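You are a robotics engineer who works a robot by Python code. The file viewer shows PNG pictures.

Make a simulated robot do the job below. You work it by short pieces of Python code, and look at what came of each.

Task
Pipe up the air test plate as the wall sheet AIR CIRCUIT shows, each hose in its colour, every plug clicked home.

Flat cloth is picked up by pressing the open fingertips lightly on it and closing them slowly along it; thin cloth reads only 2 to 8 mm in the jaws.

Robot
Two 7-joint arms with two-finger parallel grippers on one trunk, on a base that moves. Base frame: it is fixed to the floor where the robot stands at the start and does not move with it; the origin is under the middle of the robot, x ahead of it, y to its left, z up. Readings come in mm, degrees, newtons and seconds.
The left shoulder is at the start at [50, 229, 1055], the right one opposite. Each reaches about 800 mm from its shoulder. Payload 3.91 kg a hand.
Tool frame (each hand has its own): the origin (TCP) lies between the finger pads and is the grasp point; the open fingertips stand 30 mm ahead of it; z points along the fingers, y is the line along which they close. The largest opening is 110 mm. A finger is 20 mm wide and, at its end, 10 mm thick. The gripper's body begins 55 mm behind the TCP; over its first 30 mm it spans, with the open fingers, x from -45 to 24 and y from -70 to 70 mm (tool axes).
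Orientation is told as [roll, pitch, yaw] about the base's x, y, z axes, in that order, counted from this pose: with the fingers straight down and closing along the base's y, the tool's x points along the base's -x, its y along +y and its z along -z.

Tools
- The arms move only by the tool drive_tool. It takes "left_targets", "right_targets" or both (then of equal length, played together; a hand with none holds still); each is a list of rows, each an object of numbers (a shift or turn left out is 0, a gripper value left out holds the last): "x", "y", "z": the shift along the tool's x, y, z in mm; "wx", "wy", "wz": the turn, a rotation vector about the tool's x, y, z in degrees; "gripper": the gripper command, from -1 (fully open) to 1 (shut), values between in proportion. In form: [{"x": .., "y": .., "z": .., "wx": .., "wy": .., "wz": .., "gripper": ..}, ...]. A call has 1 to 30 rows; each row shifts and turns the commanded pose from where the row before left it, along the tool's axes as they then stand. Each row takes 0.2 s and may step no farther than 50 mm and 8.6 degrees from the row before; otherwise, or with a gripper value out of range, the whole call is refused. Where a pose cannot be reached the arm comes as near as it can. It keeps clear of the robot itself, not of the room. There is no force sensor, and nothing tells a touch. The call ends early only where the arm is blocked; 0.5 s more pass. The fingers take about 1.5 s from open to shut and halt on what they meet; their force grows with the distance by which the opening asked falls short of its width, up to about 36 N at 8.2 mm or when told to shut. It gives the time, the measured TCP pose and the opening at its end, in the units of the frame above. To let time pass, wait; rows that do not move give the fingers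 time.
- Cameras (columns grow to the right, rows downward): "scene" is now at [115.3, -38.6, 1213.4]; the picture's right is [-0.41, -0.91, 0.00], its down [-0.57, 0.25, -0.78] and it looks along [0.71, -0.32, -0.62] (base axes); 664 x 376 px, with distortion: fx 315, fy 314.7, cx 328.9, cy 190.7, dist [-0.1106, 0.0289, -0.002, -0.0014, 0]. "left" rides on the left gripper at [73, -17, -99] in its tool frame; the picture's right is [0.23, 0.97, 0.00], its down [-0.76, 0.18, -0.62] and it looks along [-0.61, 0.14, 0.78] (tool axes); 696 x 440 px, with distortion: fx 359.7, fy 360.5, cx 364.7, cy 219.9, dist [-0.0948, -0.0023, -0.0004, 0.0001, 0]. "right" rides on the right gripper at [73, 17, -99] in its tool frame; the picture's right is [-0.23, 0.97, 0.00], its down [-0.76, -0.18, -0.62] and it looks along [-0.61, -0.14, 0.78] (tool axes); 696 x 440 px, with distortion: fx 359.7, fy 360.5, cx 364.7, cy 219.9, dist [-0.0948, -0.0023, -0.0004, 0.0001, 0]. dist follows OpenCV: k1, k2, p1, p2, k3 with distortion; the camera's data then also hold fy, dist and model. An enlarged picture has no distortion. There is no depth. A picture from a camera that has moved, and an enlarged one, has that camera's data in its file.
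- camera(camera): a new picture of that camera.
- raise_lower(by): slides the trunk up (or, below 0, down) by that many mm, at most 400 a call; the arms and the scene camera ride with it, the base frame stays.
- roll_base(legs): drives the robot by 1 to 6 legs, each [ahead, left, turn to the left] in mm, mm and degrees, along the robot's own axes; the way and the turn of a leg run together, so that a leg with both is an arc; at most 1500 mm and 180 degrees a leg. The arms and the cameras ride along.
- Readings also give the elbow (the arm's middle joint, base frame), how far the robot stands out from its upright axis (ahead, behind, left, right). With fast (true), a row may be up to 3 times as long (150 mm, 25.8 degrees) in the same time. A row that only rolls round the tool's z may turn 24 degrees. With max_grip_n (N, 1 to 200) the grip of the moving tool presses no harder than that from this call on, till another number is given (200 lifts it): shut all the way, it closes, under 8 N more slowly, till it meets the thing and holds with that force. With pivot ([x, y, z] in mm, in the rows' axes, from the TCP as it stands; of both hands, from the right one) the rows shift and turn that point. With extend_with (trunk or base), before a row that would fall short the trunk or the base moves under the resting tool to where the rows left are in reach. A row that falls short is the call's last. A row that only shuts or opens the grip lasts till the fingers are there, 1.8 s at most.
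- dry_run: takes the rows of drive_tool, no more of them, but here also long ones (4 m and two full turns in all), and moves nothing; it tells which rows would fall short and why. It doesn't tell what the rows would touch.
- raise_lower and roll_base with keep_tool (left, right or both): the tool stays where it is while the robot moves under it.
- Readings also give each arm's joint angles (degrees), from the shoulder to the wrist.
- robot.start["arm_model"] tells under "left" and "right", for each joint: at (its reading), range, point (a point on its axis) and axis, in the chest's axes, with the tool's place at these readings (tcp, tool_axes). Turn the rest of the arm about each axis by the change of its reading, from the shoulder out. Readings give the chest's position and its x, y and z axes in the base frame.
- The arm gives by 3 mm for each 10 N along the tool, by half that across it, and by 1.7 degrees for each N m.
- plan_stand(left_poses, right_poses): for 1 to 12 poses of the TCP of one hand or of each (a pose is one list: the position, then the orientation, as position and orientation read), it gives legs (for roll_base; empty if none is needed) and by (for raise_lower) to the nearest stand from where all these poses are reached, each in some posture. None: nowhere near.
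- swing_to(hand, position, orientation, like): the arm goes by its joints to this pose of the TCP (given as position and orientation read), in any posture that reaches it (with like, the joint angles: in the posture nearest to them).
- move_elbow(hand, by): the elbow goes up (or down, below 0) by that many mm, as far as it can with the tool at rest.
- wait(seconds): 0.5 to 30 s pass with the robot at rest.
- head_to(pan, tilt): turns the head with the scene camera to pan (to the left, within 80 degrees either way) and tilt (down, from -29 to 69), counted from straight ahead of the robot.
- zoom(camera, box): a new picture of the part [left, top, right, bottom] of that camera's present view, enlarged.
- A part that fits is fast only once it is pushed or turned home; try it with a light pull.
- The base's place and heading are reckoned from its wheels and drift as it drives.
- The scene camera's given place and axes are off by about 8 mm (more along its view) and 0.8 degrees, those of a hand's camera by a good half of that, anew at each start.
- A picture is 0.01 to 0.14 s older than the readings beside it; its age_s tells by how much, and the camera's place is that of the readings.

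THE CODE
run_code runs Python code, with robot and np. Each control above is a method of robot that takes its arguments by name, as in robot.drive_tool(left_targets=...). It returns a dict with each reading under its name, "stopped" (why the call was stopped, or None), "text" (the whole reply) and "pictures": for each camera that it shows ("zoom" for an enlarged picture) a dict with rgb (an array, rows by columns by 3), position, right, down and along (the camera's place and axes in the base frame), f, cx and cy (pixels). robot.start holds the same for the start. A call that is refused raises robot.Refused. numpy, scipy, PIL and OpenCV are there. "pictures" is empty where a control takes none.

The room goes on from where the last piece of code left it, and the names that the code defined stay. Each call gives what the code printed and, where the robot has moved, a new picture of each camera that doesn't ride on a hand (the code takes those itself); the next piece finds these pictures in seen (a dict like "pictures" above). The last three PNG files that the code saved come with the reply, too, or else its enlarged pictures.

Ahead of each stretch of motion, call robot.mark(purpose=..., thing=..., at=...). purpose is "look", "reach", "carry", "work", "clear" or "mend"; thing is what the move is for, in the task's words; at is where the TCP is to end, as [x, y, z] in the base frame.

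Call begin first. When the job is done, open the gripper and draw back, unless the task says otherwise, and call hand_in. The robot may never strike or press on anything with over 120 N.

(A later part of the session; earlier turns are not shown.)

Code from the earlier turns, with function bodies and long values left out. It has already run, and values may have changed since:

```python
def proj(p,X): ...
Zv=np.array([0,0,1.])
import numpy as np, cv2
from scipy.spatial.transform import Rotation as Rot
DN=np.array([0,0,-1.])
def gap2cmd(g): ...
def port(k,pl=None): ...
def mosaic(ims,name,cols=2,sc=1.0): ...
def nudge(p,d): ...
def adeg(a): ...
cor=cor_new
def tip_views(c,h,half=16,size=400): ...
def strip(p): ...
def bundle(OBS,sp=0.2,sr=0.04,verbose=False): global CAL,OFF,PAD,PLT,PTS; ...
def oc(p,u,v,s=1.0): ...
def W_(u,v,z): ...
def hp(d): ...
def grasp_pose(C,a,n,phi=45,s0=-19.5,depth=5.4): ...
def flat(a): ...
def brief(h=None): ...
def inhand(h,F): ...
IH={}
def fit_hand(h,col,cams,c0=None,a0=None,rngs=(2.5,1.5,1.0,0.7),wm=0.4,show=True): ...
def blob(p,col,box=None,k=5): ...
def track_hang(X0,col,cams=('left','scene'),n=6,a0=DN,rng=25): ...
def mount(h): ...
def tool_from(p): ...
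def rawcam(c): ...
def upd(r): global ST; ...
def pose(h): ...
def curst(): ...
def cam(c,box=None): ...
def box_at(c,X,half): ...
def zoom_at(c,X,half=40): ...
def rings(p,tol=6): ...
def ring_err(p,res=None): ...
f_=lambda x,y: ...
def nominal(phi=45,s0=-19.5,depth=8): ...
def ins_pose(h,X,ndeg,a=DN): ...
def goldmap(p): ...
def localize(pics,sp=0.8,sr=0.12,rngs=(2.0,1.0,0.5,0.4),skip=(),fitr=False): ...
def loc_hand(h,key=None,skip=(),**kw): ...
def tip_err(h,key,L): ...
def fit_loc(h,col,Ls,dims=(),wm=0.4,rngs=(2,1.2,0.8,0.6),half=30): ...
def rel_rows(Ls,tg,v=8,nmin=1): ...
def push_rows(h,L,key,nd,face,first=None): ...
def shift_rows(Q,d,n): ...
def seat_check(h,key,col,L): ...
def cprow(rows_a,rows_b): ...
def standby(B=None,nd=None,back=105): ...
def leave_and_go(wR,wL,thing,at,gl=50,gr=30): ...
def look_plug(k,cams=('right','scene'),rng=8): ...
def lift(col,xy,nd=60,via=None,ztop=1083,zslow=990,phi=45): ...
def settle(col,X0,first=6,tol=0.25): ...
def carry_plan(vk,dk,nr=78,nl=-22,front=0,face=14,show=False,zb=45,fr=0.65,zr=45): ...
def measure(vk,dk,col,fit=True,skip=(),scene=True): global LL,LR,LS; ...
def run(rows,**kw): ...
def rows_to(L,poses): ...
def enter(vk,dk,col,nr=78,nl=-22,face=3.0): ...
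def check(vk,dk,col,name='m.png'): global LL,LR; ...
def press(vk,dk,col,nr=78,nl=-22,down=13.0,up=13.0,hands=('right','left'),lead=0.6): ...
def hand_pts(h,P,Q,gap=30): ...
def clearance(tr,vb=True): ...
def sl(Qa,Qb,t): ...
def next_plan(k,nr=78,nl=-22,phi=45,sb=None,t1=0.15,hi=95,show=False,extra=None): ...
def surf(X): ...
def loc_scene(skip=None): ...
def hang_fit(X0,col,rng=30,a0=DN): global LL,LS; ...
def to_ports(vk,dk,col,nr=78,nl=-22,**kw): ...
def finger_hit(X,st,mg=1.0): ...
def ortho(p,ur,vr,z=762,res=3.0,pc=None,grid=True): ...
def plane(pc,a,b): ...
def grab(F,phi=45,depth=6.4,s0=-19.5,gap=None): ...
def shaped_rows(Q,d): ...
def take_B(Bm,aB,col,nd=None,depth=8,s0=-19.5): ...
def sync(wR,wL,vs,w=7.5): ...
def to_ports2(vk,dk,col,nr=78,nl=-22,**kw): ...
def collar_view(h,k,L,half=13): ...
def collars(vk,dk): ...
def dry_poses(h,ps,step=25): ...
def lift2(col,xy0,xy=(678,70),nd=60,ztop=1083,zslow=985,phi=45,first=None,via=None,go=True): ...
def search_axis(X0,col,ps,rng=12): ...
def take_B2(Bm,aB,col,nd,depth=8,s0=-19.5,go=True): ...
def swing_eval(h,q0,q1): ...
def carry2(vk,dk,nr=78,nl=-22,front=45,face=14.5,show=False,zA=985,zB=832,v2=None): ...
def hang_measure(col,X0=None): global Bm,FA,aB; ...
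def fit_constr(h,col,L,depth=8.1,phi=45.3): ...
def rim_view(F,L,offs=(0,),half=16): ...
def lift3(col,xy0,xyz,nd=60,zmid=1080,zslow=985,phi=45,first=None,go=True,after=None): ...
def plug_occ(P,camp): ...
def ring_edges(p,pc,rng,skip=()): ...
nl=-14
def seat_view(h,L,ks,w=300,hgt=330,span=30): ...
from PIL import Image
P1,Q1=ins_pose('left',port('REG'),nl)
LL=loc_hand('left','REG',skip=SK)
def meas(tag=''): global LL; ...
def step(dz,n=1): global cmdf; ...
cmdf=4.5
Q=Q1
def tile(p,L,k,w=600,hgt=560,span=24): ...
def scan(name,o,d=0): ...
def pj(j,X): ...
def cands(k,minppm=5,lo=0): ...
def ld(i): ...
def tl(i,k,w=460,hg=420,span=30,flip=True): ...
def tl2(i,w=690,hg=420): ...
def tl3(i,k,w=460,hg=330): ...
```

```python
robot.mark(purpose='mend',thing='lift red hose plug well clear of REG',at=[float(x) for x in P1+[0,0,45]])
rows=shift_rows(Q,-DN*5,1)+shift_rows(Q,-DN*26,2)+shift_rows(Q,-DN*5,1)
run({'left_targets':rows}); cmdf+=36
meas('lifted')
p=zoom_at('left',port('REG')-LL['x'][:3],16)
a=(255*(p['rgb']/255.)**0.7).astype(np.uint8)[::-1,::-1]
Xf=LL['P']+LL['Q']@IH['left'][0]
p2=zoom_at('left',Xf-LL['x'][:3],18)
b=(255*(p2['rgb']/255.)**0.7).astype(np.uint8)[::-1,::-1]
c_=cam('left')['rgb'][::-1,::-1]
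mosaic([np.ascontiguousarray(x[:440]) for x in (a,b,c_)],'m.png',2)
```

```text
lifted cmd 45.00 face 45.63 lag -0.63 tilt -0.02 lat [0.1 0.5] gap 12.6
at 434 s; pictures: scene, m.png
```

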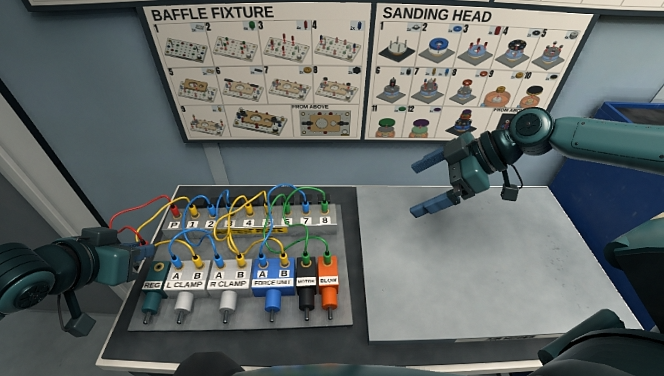

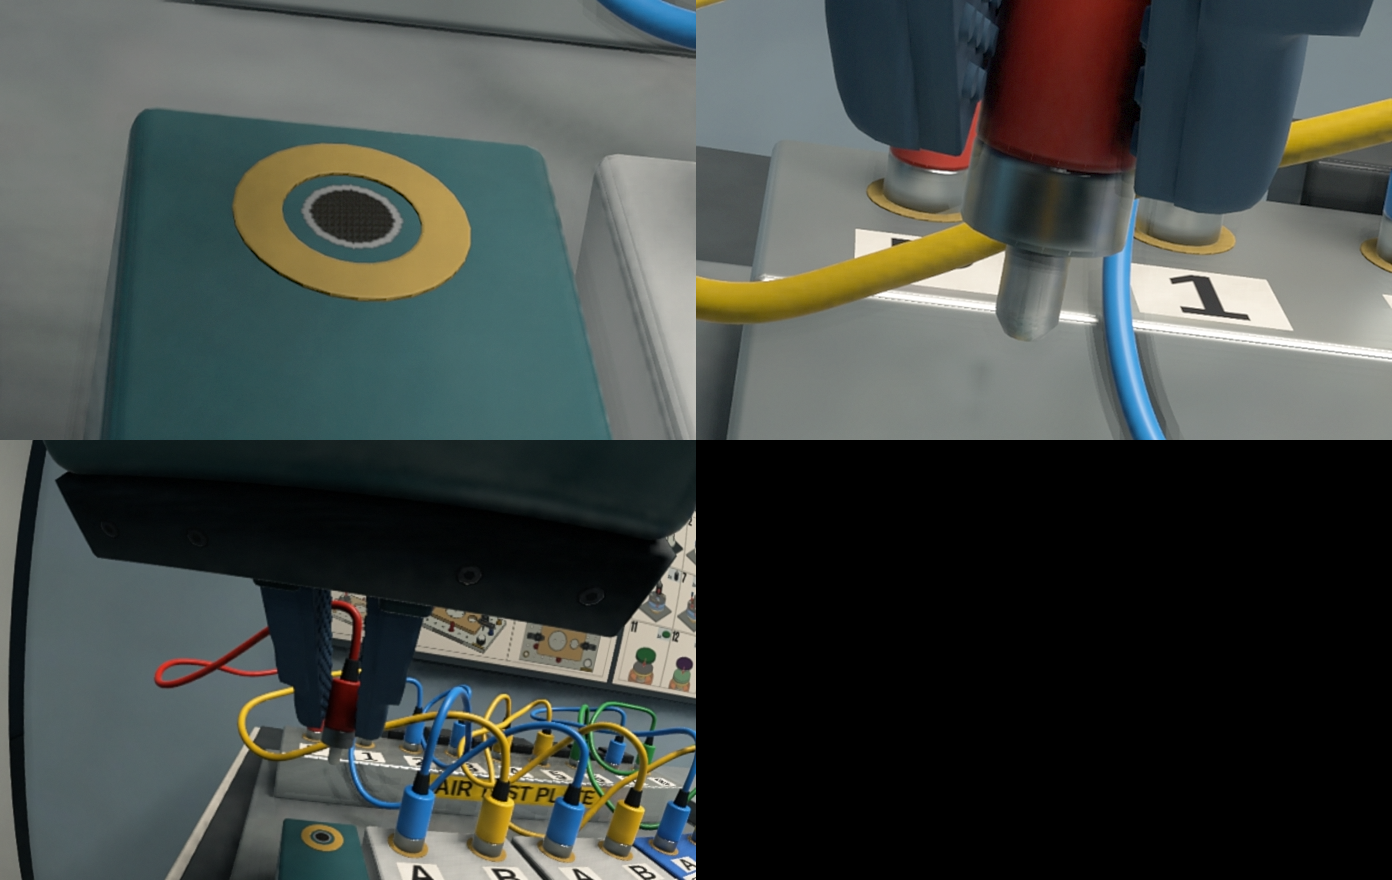

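```python
robot.mark(purpose='mend',thing='red hose plug into REG',at=[float(x) for x in P1])
rows=rows_to(LL,[(P1+[0,0,z],Q1) for z in (38,26,16,11.5)])
run({'left_targets':rows}); cmdf=11.5
meas('over')
rows=rows_to(LL,[(P1+[0,0,z],Q1) for z in (9.8,7.8,5.5,3.5)])
run({'left_targets':rows}); cmdf=3.5; Q=Q1
meas('entered')
mosaic(seat_view('left',LL,['REG'],w=600,hgt=560,span=24),'m.png')
```

```text
over cmd 11.50 face 11.85 lag -0.35 tilt -0.10 lat [ 0.3 -0.7] gap 12.6
entered cmd 3.50 face 6.84 lag -3.34 tilt 0.46 lat [ 0.6 -0.4] gap 12.6
at 436 s; pictures: scene, m.png
```

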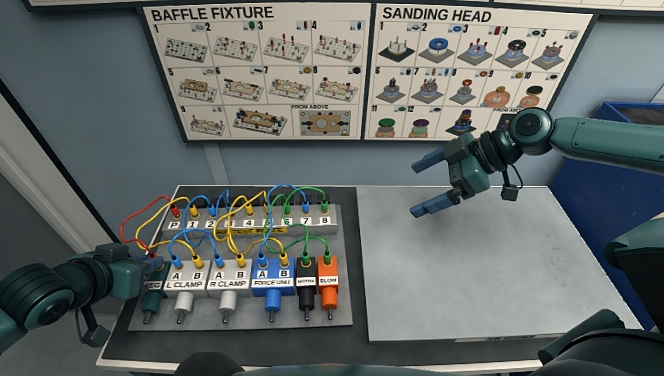

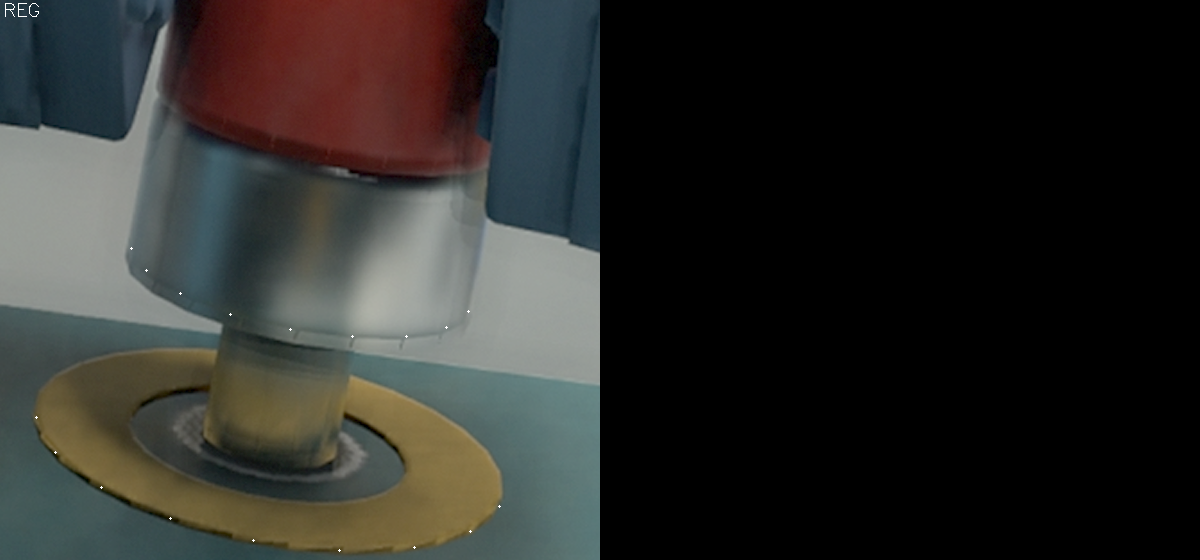

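```python
robot.mark(purpose='work',thing='press red hose plug home at REG',at=[float(x) for x in P1])
run({'left_targets':shift_rows(Q,DN*15,5)+[{'x':0.0}]*2}); cmdf-=15
meas('pressed')
mosaic(seat_view('left',LL,['REG','LA'],w=600,hgt=560,span=24),'m.png')
```

```text
pressed cmd -11.50 face 0.54 lag -12.04 tilt 1.35 lat [ 0.3 -0.1] gap 12.6
at 437 s; pictures: scene, m.png
```

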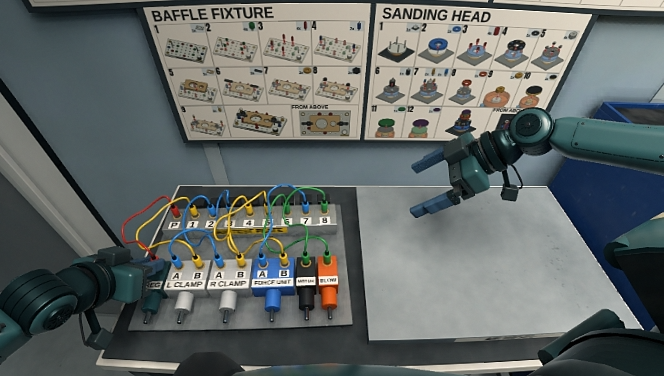

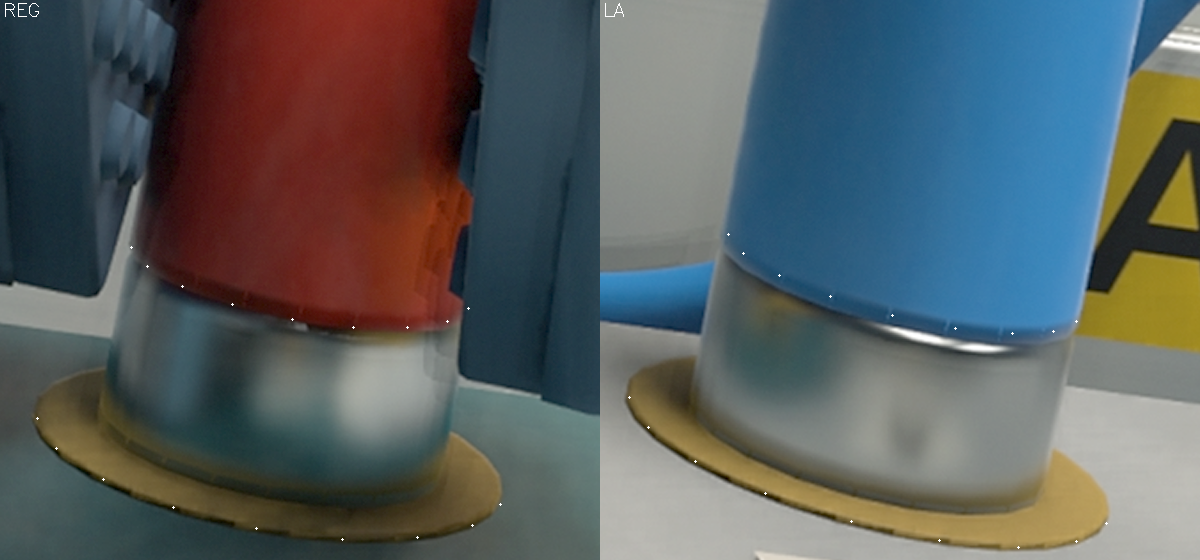

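```python
def lean_view(k,L,h='left',zc=10,half=20,sc=2):
    X=port(k);p=zoom_at(h,X+[0,0,zc]-L['x'][:3],half);pc=nudge(cor(p),L['x'])
    # rectify on the upright plane through the port axis, facing the camera
    e1=flat(pc['position']-X);e2=np.cross(Zv,e1)
    s=np.arange(-12,12,0.04);z=np.arange(28,-5,-0.04);S,Zg=np.meshgrid(s,z)
    Pt=X+S[...,None]*e2+Zg[...,None]*Zv
    uv=proj(pc,Pt.reshape(-1,3)).reshape(S.shape+(2,)).astype(np.float32)
    im=cv2.remap(p['rgb'],uv[...,0],uv[...,1],cv2.INTER_CUBIC);im=(255*(im/255.)**0.55).astype(np.uint8)
    for sv in (-9.45,-6.85,0,6.85,9.45):
        x=int(round((sv+12)/0.04));im[::8,x]=255;im[1::8,x]=255
    return im
mosaic([lean_view('REG',LL),lean_view('LA',LL)],'m.png',2)
A=LL['Q']@IH['left'][1];print('hand axis lateral tilt',np.degrees(np.arcsin(A@np.cross(Zv,hp(nl)))))
```

```text
hand axis lateral tilt 0.08800626647159276
at 437 s; pictures: m.png
```

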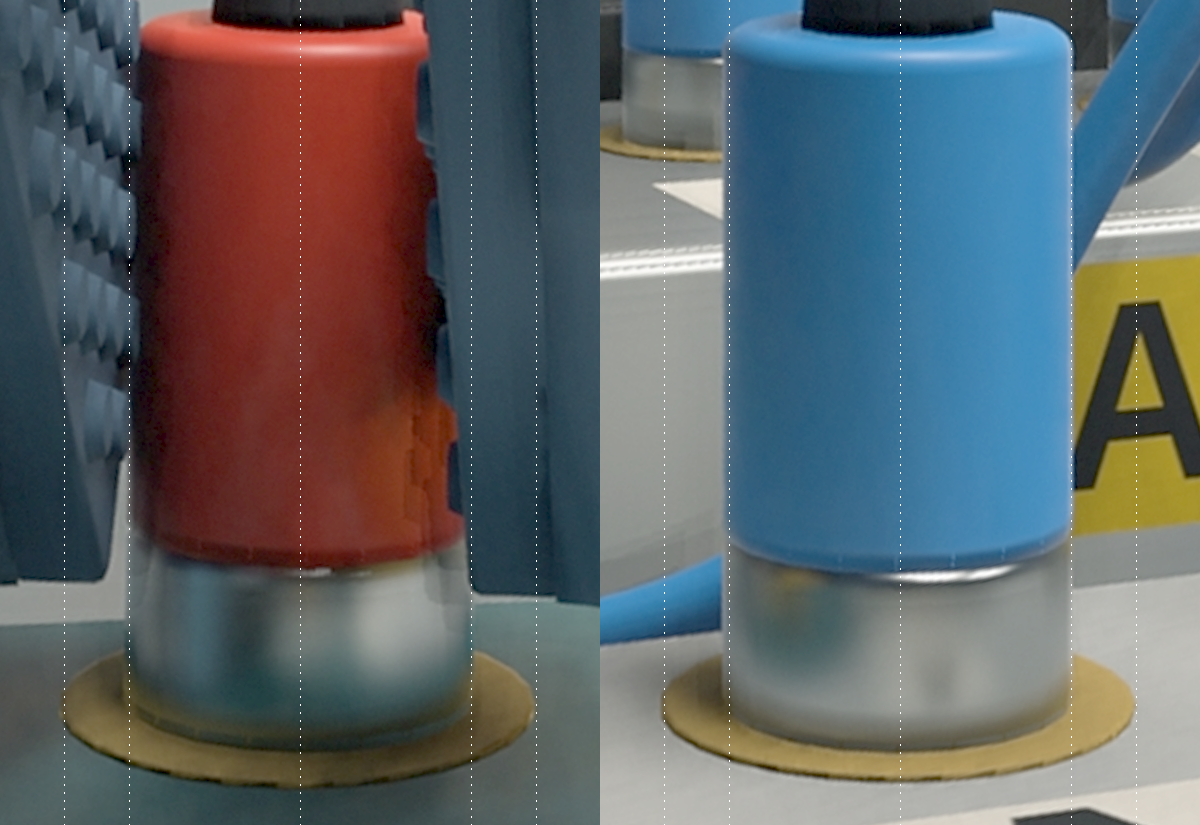

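```python
def tip(dp,dl=0.0,dtw=0.0,n=1,dz=0.0):
    global cmdf,Q
    e2=-np.cross(Zv,hp(nl))
    w=np.cross(DN,hp(nl))*dp+np.cross(DN,e2)*dl+Zv*dtw
    wt=Q.T@w/n; rows=[]
    for i in range(n):
        d=Q.T@(Zv*dz/n)
        rows.append(dict(x=float(d[0]),y=float(d[1]),z=float(d[2]),wx=float(wt[0]),wy=float(wt[1]),wz=float(wt[2])))
        Q=Q@Rot.from_rotvec(np.radians(wt)).as_matrix()
    r=run({'left_targets':rows},pivot=[float(x) for x in IH['left'][0]]);cmdf+=dz
    return meas('tip')
v0=lean_view('REG',LL)
robot.mark(purpose='work',thing='press red hose plug home at REG',at=[float(x) for x in P1])
tip(2.0,0.6,n=2)
mosaic([v0,lean_view('REG',LL)],'m.png',2)
```

```text
tip cmd -11.50 face 0.20 lag -11.70 tilt 3.06 lat [ 0.7 -0.6] gap 12.6
at 438 s; pictures: scene, m.png
```

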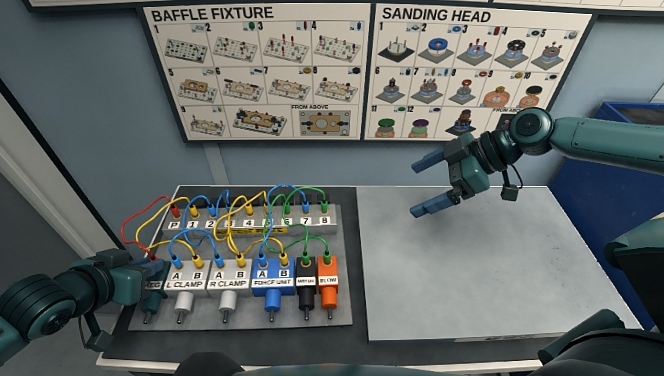

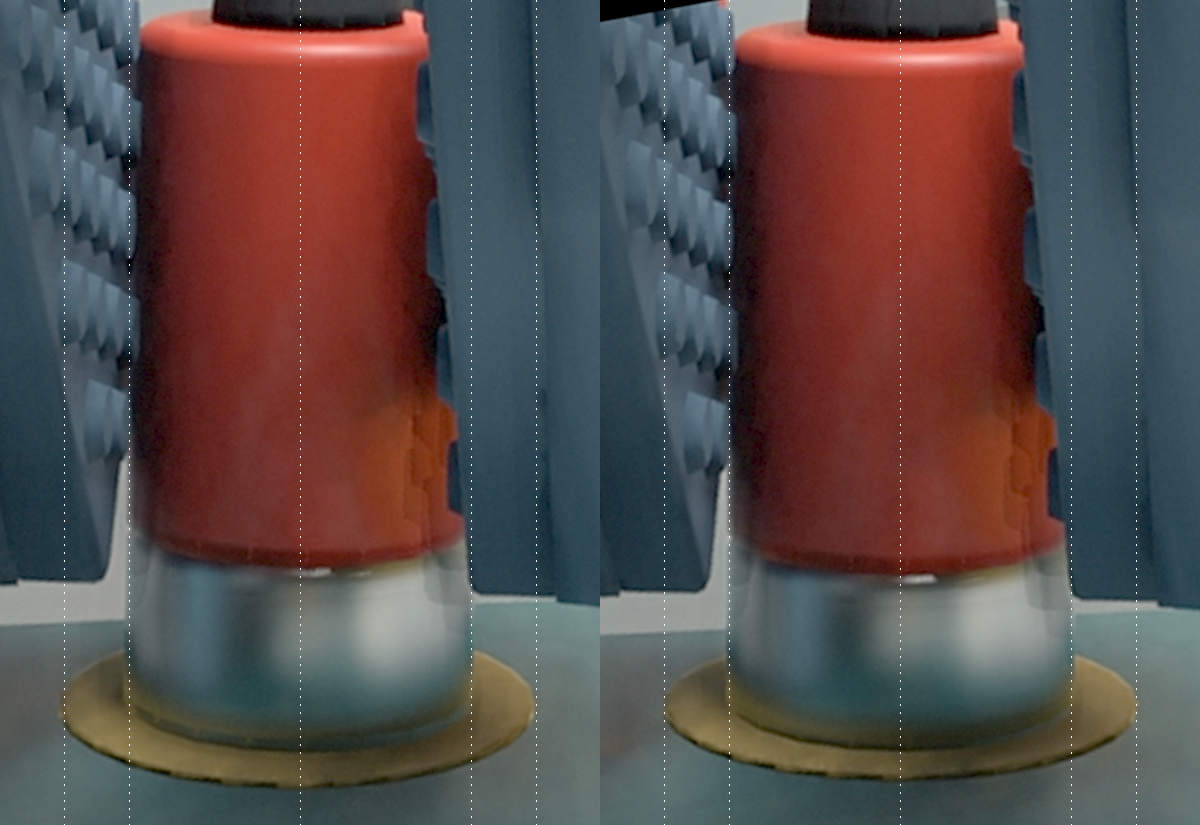

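```python
v0=lean_view('REG',LL)
robot.mark(purpose='work',thing='light pull on red hose plug at REG',at=[float(x) for x in P1])
fz=step(15.2,4)
mosaic([v0,lean_view('REG',LL)],'m.png',2)
```

```text
cmd 3.70 face 0.38 lag 3.32 tilt 1.88 lat [ 0.4 -0.3] gap 12.6
at 439 s; pictures: scene, m.png
```

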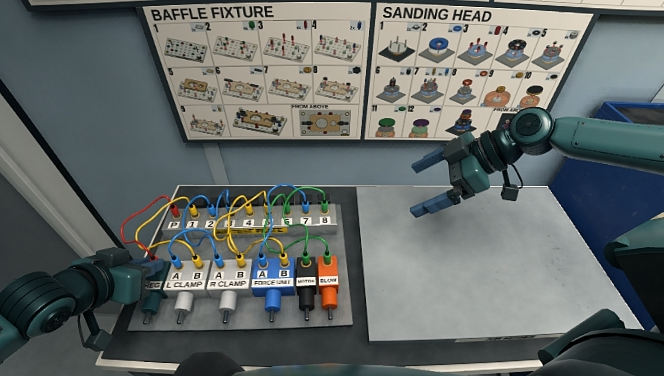

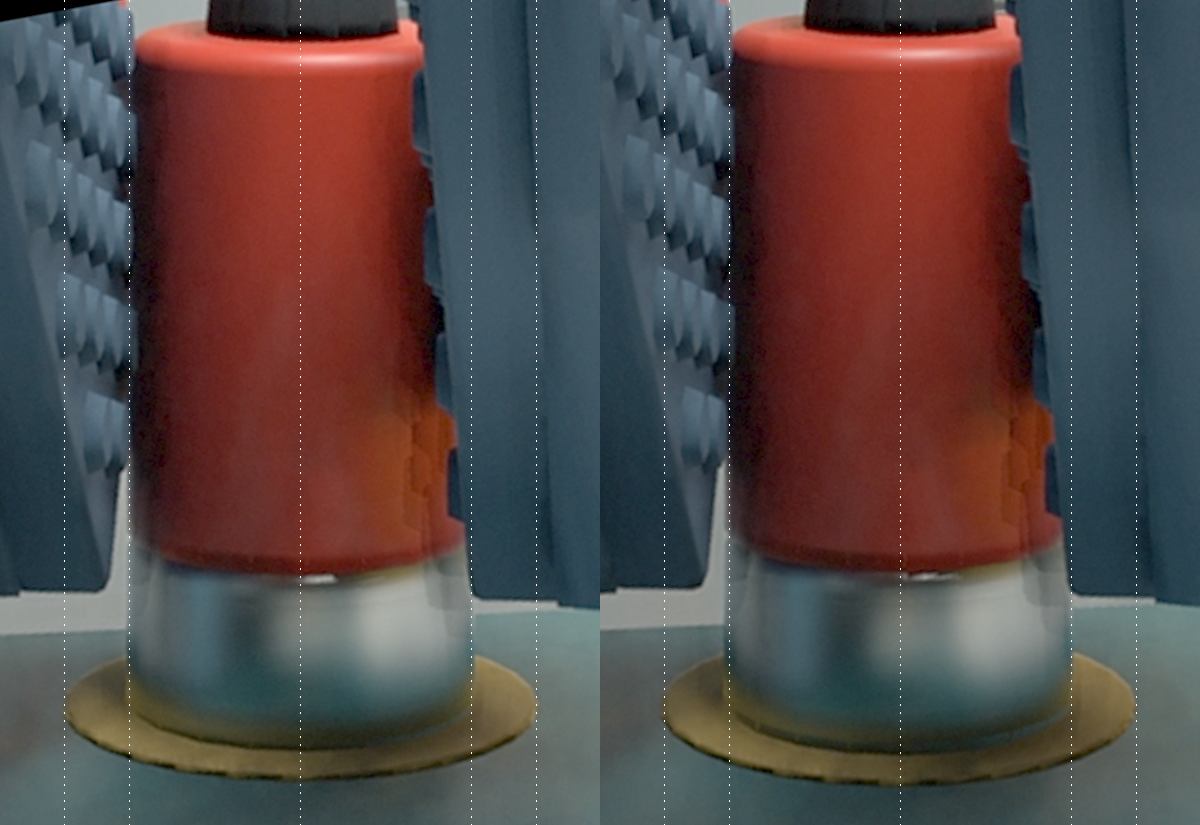

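```python
def tl4(im,name,w=690,hg=420):
    im=(255*(im/255.)**0.55).astype(np.uint8);im=np.ascontiguousarray(im[::-1,::-1])
    M=np.array([[2.1,0,w/2-2.1*348],[0,2.1,hg/2-2.1*255]]);im=cv2.warpAffine(im,M,(w,hg),flags=cv2.INTER_CUBIC)
    cv2.putText(im,name,(3,16),0,.6,(255,255,255),1);return im
now=zoom_at('left',port('REG')+[0,0,6]-LL['x'][:3],14)
mosaic([tl4(now['rgb'],'REG now')]+[tl4(ld(i),k) for i,k in ((549,'LA'),(661,'FB'),(804,'RB'),(1064,'FA'),(1179,'MOTOR'))],'m.png',2)
```

```text
at 439 s; pictures: m.png
```

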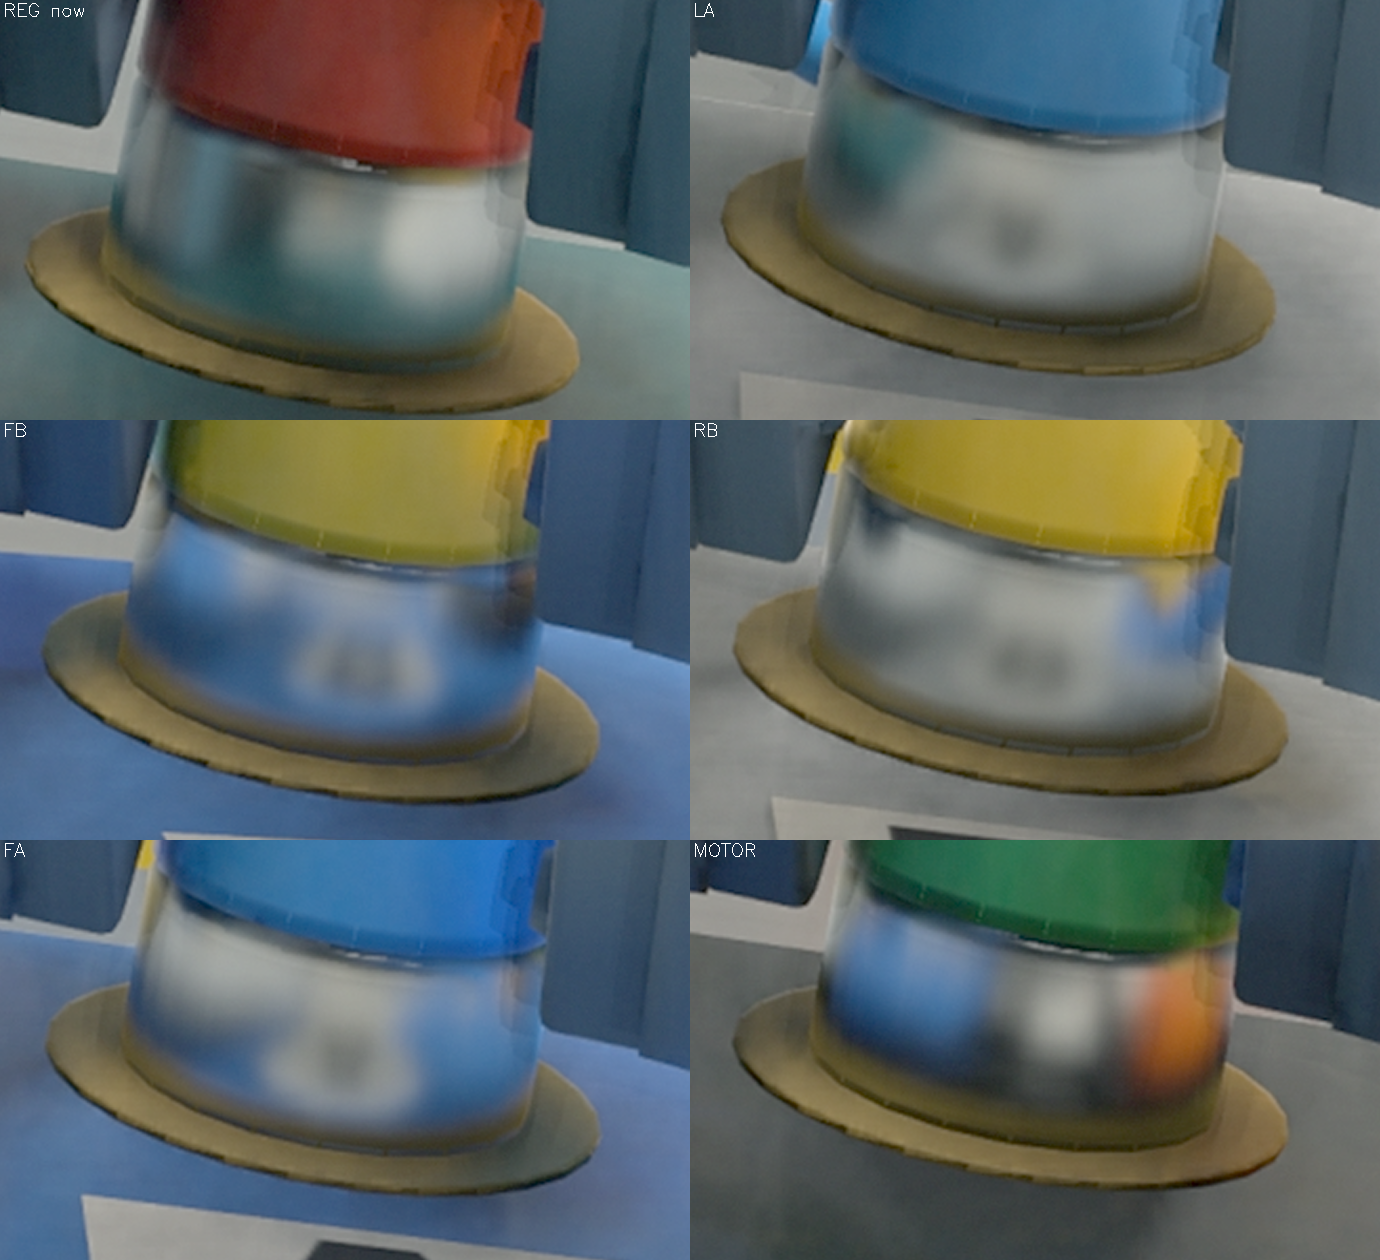

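```python
ims=[]
for dz in (2.2,1.5,1.3):
    f=step(dz)
    ims.append(tl4(zoom_at('left',port('REG')+[0,0,6]-LL['x'][:3],14)['rgb'],'lag %.1f'%(cmdf-f)))
    if f>fz+0.5: break
mosaic(ims,'m.png',2)
```

```text
cmd 5.90 face 0.49 lag 5.41 tilt 1.50 lat [ 0.3 -0.2] gap 12.6
 cmd 7.40 face 0.55 lag 6.85 tilt 1.43 lat [ 0.3 -0.2] gap 12.6
 cmd 8.70 face 1.02 lag 7.68 tilt 1.27 lat [ 0.2 -0.1] gap 12.6
at 440 s; pictures: scene, m.png
```

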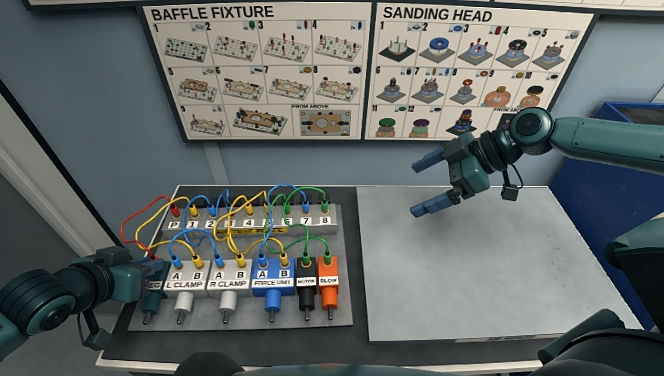

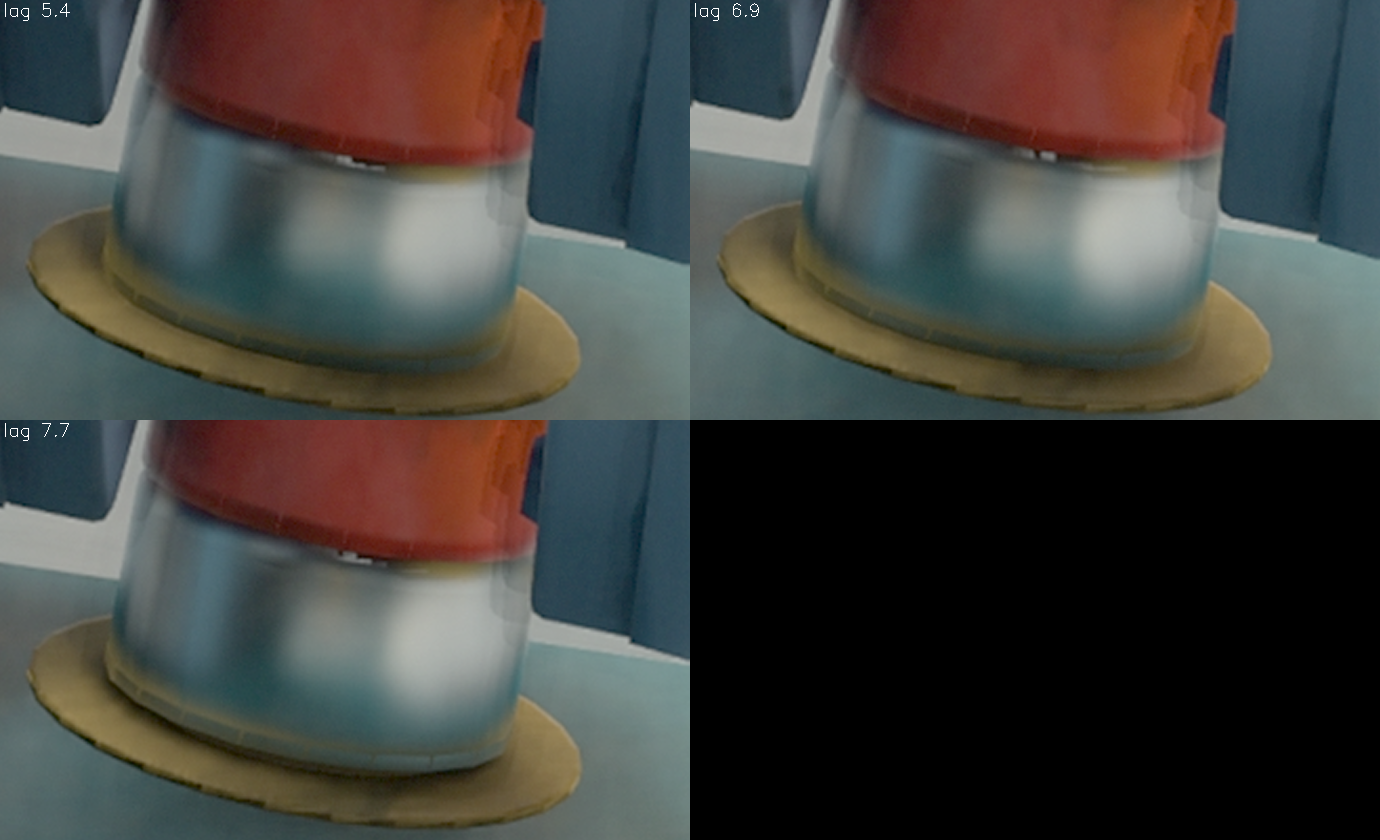

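```python
robot.mark(purpose='mend',thing='lift red hose plug clear of REG',at=[float(x) for x in P1+[0,0,18]])
step(10.0,3)
# in-hand pitch is ~2.8 deg off the nominal: keep the tipped orientation, aim the pin tip at the port
e2=-np.cross(Zv,hp(nl))
Q2=Rot.from_rotvec(np.radians(np.cross(DN,hp(nl))*2.2+np.cross(DN,e2)*0.6)).as_matrix()@Q1
c,aa=IH['left']
P2=port('REG')+np.array([0.4,-0.3,-8.9])-Q2@(c+aa*8.9)
robot.mark(purpose='mend',thing='red hose plug into REG',at=[float(x) for x in P2])
rows=rows_to(LL,[(P2+[0,0,z],Q2) for z in (14,11.5,9.6,7.6,5.4,3.5)])
print([{k:round(v,2) for k,v in r.items()} for r in rows[:2]])
run({'left_targets':rows}); cmdf=3.5; Q=Q2
meas('entered')
mosaic(seat_view('left',LL,['REG'],w=600,hgt=560,span=24),'m.png')
```

```text
cmd 18.70 face 17.58 lag 1.12 tilt 2.02 lat [-0.1  1.1] gap 12.6
[{'x': 1.98, 'y': -0.76, 'z': 3.24, 'wx': 0.05, 'wy': -0.18, 'wz': -0.19}, {'x': 1.83, 'y': 0.03, 'z': 1.7, 'wx': 0.0, 'wy': 0.0, 'wz': 0.0}]
entered cmd 3.50 face 7.33 lag -3.83 tilt 2.31 lat [ 0.5 -0.5] gap 12.6
at 443 s; pictures: scene, m.png
```

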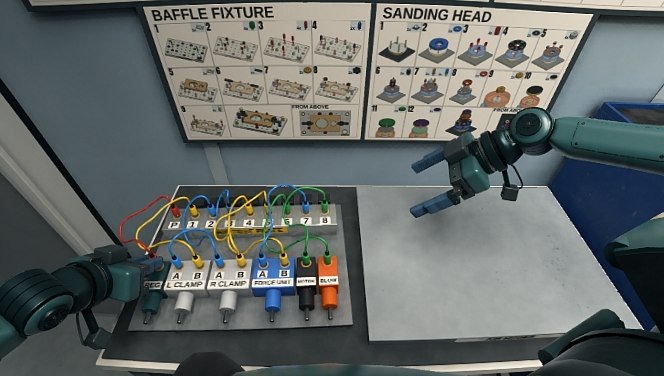

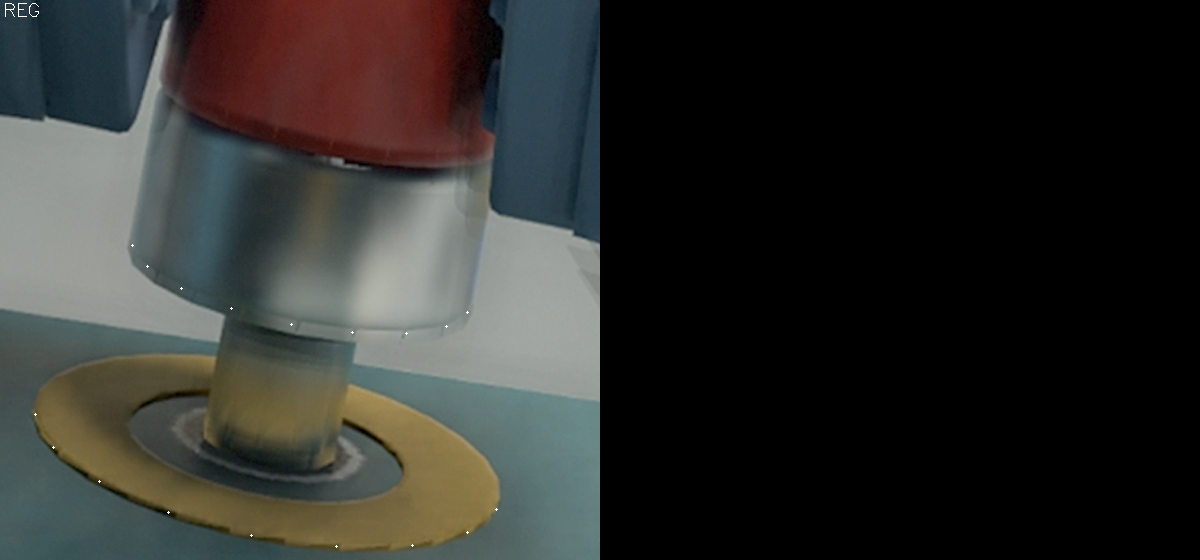

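```python
robot.mark(purpose='work',thing='press red hose plug home at REG',at=[float(x) for x in P2])
run({'left_targets':shift_rows(Q,DN*16,5)+[{'x':0.0}]*2}); cmdf-=16
meas('pressed')
mosaic([lean_view('REG',LL),lean_view('LA',LL)],'m.png',2)
```

```text
pressed cmd -12.50 face 0.32 lag -12.82 tilt 3.07 lat [ 0.5 -0.5] gap 12.6
at 444 s; pictures: scene, m.png
```

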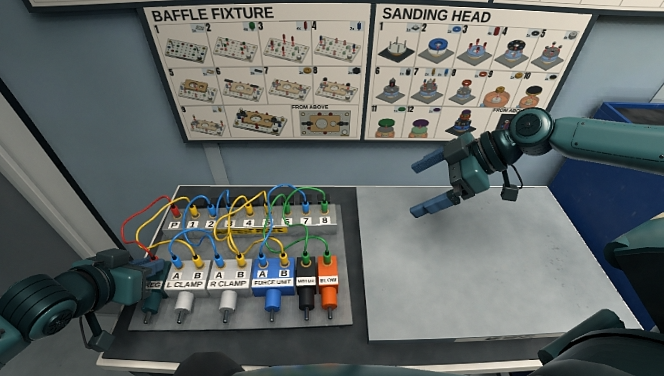

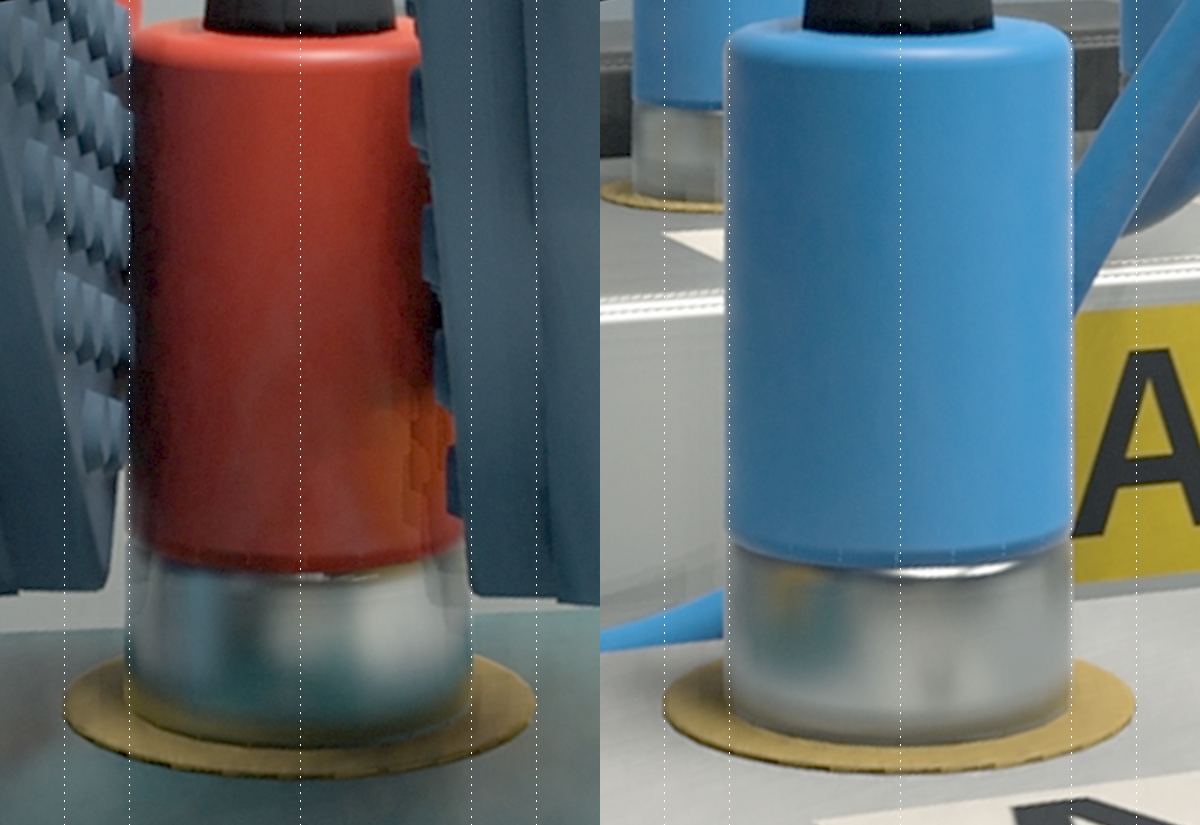

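```python
prev=tl4(now['rgb'],'previous, light pull')
a=tl4(zoom_at('left',port('REG')+[0,0,6]-LL['x'][:3],14)['rgb'],'pressed')
robot.mark(purpose='work',thing='light pull on red hose plug at REG',at=[float(x) for x in P2])
fz=step(16.2,4)
b=tl4(zoom_at('left',port('REG')+[0,0,6]-LL['x'][:3],14)['rgb'],'light pull')
mosaic([a,b,prev,tl4(ld(549),'LA light pull')],'m.png',2)
```

```text
cmd 3.70 face 0.44 lag 3.26 tilt 1.54 lat [ 0.2 -0.3] gap 12.6
at 445 s; pictures: scene, m.png
```

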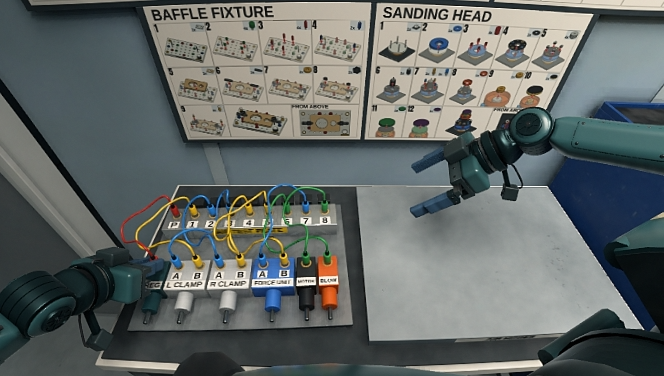

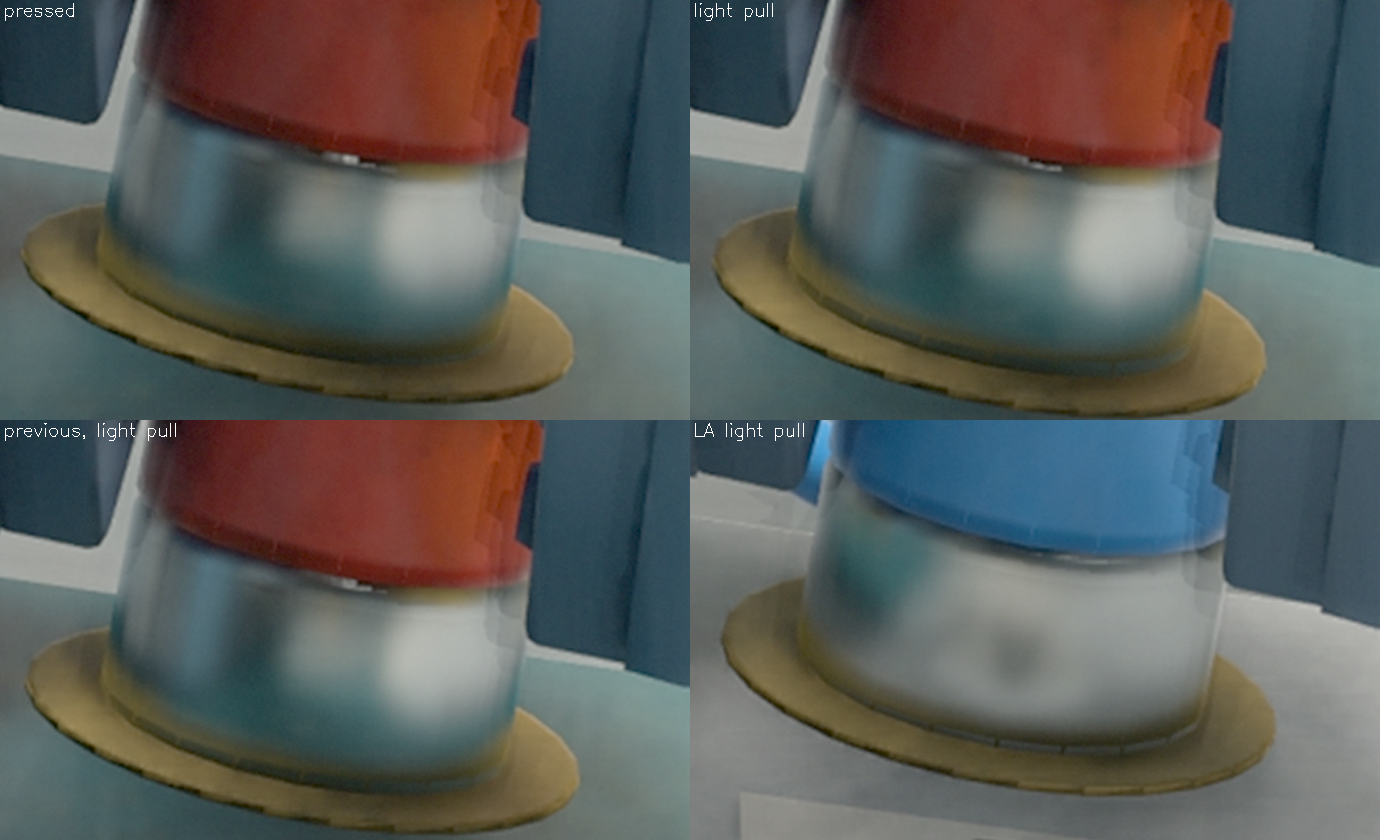

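```python
def tip_rows(dp,dz,n):
    global Q,cmdf
    wt=Q.T@(np.cross(DN,hp(nl))*dp)/n; rows=[]
    for i in range(n):
        d=Q.T@(Zv*dz/n)
        rows.append(dict(x=float(d[0]),y=float(d[1]),z=float(d[2]),wx=float(wt[0]),wy=float(wt[1]),wz=float(wt[2])))
        Q=Q@Rot.from_rotvec(np.radians(wt)).as_matrix()
    cmdf+=dz
    return rows
robot.mark(purpose='work',thing='press red hose plug home at REG',at=[float(x) for x in P2])
rows=tip_rows(0.3,-15.0,4)+[{'x':0.0}]+tip_rows(0.9,10.3,3)
run({'left_targets':rows},pivot=[float(x) for x in IH['left'][0]])
meas('eased')
v0=lean_view('REG',LL)
robot.mark(purpose='clear',thing='let go of red hose plug at REG',at=[float(x) for x in P2])
run({'left_targets':[{'gripper':gap2cmd(25)}]})
meas('open')
mosaic([v0,lean_view('REG',LL),lean_view('LA',LL)],'m.png',3)
```

```text
eased cmd -1.00 face 0.21 lag -1.21 tilt 3.09 lat [ 0.9 -0.8] gap 12.6
open cmd -1.00 face -0.46 lag -0.54 tilt 3.29 lat [ 0.2 -0.8] gap 24.5
at 448 s; pictures: scene, m.png
```

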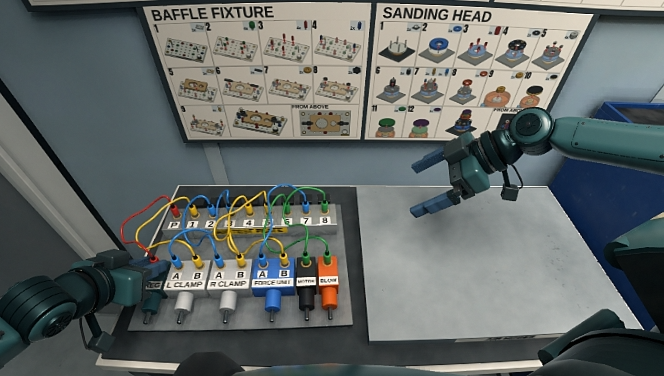

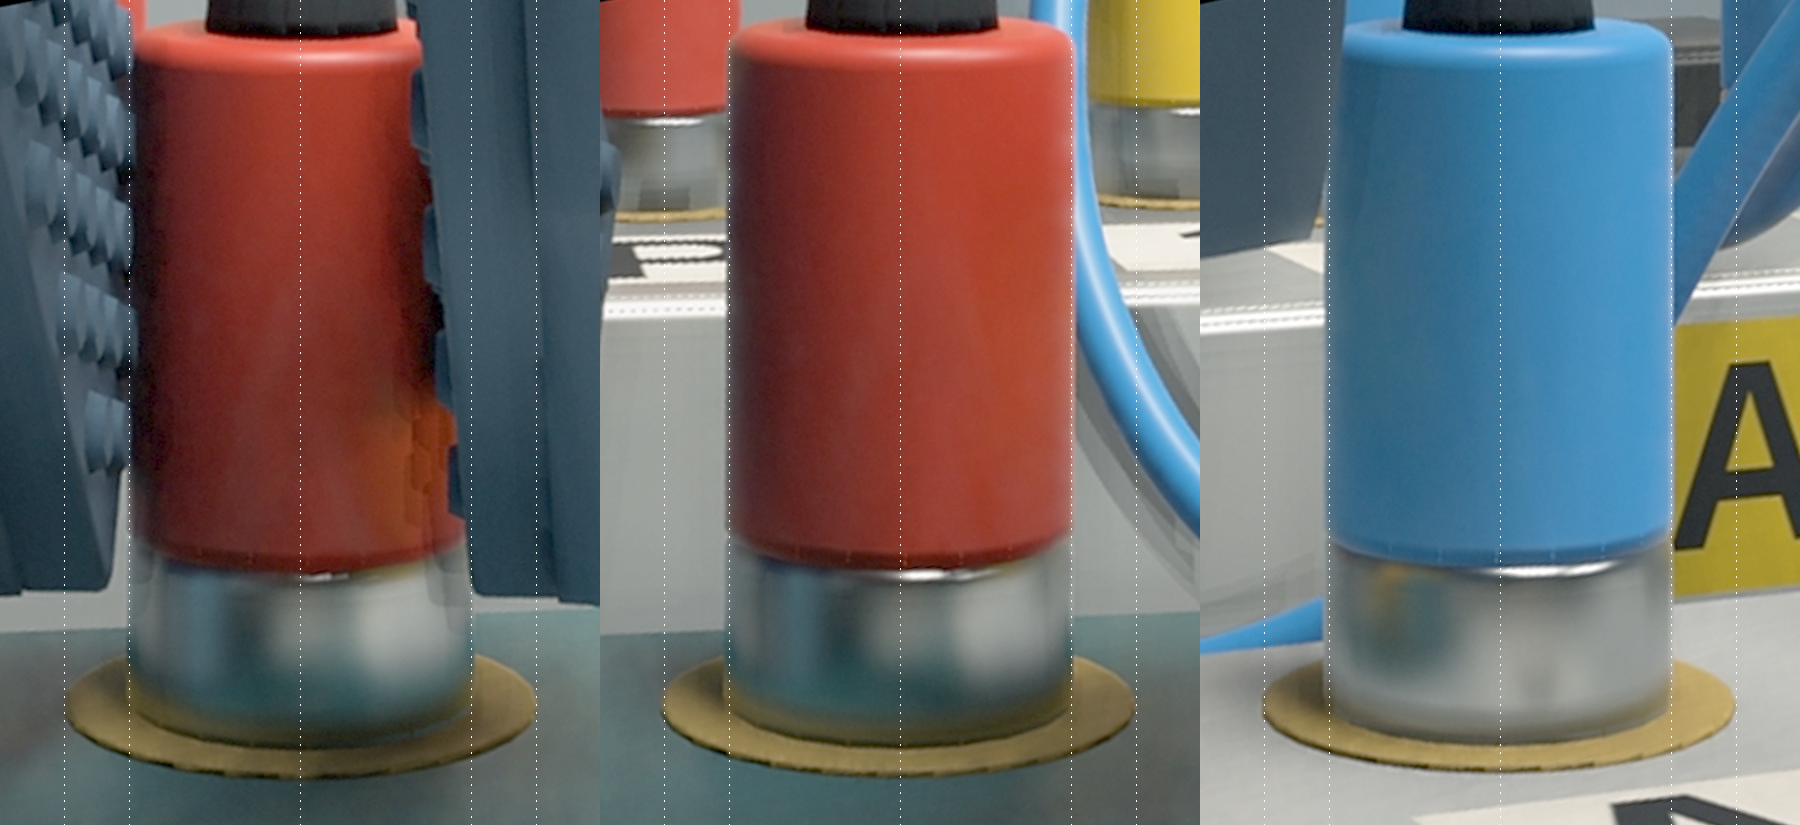

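```python
Pn,Qn=LL['P'],LL['Q']
dLA=port('LA')-port('REG')
PG=Pn+dLA+np.array([0.1,0.4,0.6])
wp=[(Pn-hp(nl)*16+[0,0,1],Qn),(Pn-hp(nl)*27+dLA*0.25+[0,0,2],Qn),(Pn-hp(nl)*27+dLA*0.8+[0,0,2],Qn),(PG-hp(nl)*18+[0,0,1],Qn),(PG-hp(nl)*7,Qn),(PG,Qn)]
rows=rows_to(LL,wp)
for r in rows: print({k:round(v,1) for k,v in r.items()})
# clearance of the finger tips to the three plugs along the way
def fpts(P,Qm,gap=25):
    pts=[]
    for s in (-1,1):
        for z in np.arange(-30,31,5):
            th=10+max(0,(10-z))*0.15
            for x in (-10,0,10):
                for y in (gap/2,gap/2+th): pts.append([x,s*y,z])
    return P+np.array(pts)@Qm.T
prevP=Pn
for P_,Q_ in wp:
    m={}
    for k in ('REG','LA','LB'):
        best=99
        for t in np.linspace(0,1,6):
            X=fpts(prevP+(P_-prevP)*t,Q_)-port(k);ok=X[:,2]<40
            best=min(best,(np.hypot(X[ok,0],X[ok,1])-6.9).min())
        m[k]=round(best,1)
    print(m);prevP=P_
p=cam('left');Image.fromarray(np.ascontiguousarray(p['rgb'][::-1,::-1])).save('l.png')
```

```text
{'x': 9.9, 'y': 0.0, 'z': -12.6, 'wx': 0.0, 'wy': 0.0, 'wz': 0.0}
{'x': 5.0, 'y': -9.7, 'z': -7.0, 'wx': 0.0, 'wy': 0.0, 'wz': 0.0}
{'x': -3.4, 'y': -21.3, 'z': 4.0, 'wx': 0.0, 'wy': 0.0, 'wz': 0.0}
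{'x': -6.8, 'y': -7.4, 'z': 8.4, 'wx': 0.0, 'wy': 0.0, 'wz': 0.0}
{'x': -6.6, 'y': -0.0, 'z': 8.9, 'wx': 0.0, 'wy': 0.0, 'wz': 0.0}
{'x': -4.7, 'y': -0.0, 'z': 5.2, 'wx': 0.0, 'wy': 0.0, 'wz': 0.0}
{'REG': np.float64(5.2), 'LA': np.float64(9.3), 'LB': np.float64(49.2)}
{'REG': np.float64(8.0), 'LA': np.float64(17.7), 'LB': np.float64(51.4)}
{'REG': np.float64(7.3), 'LA': np.float64(15.7), 'LB': np.float64(32.7)}
{'REG': np.float64(7.4), 'LA': np.float64(9.8), 'LB': np.float64(19.6)}
{'REG': np.float64(9.2), 'LA': np.float64(5.5), 'LB': np.float64(12.2)}
{'REG': np.float64(8.6), 'LA': np.float64(5.5), 'LB': np.float64(9.7)}
at 448 s; pictures: l.png
```

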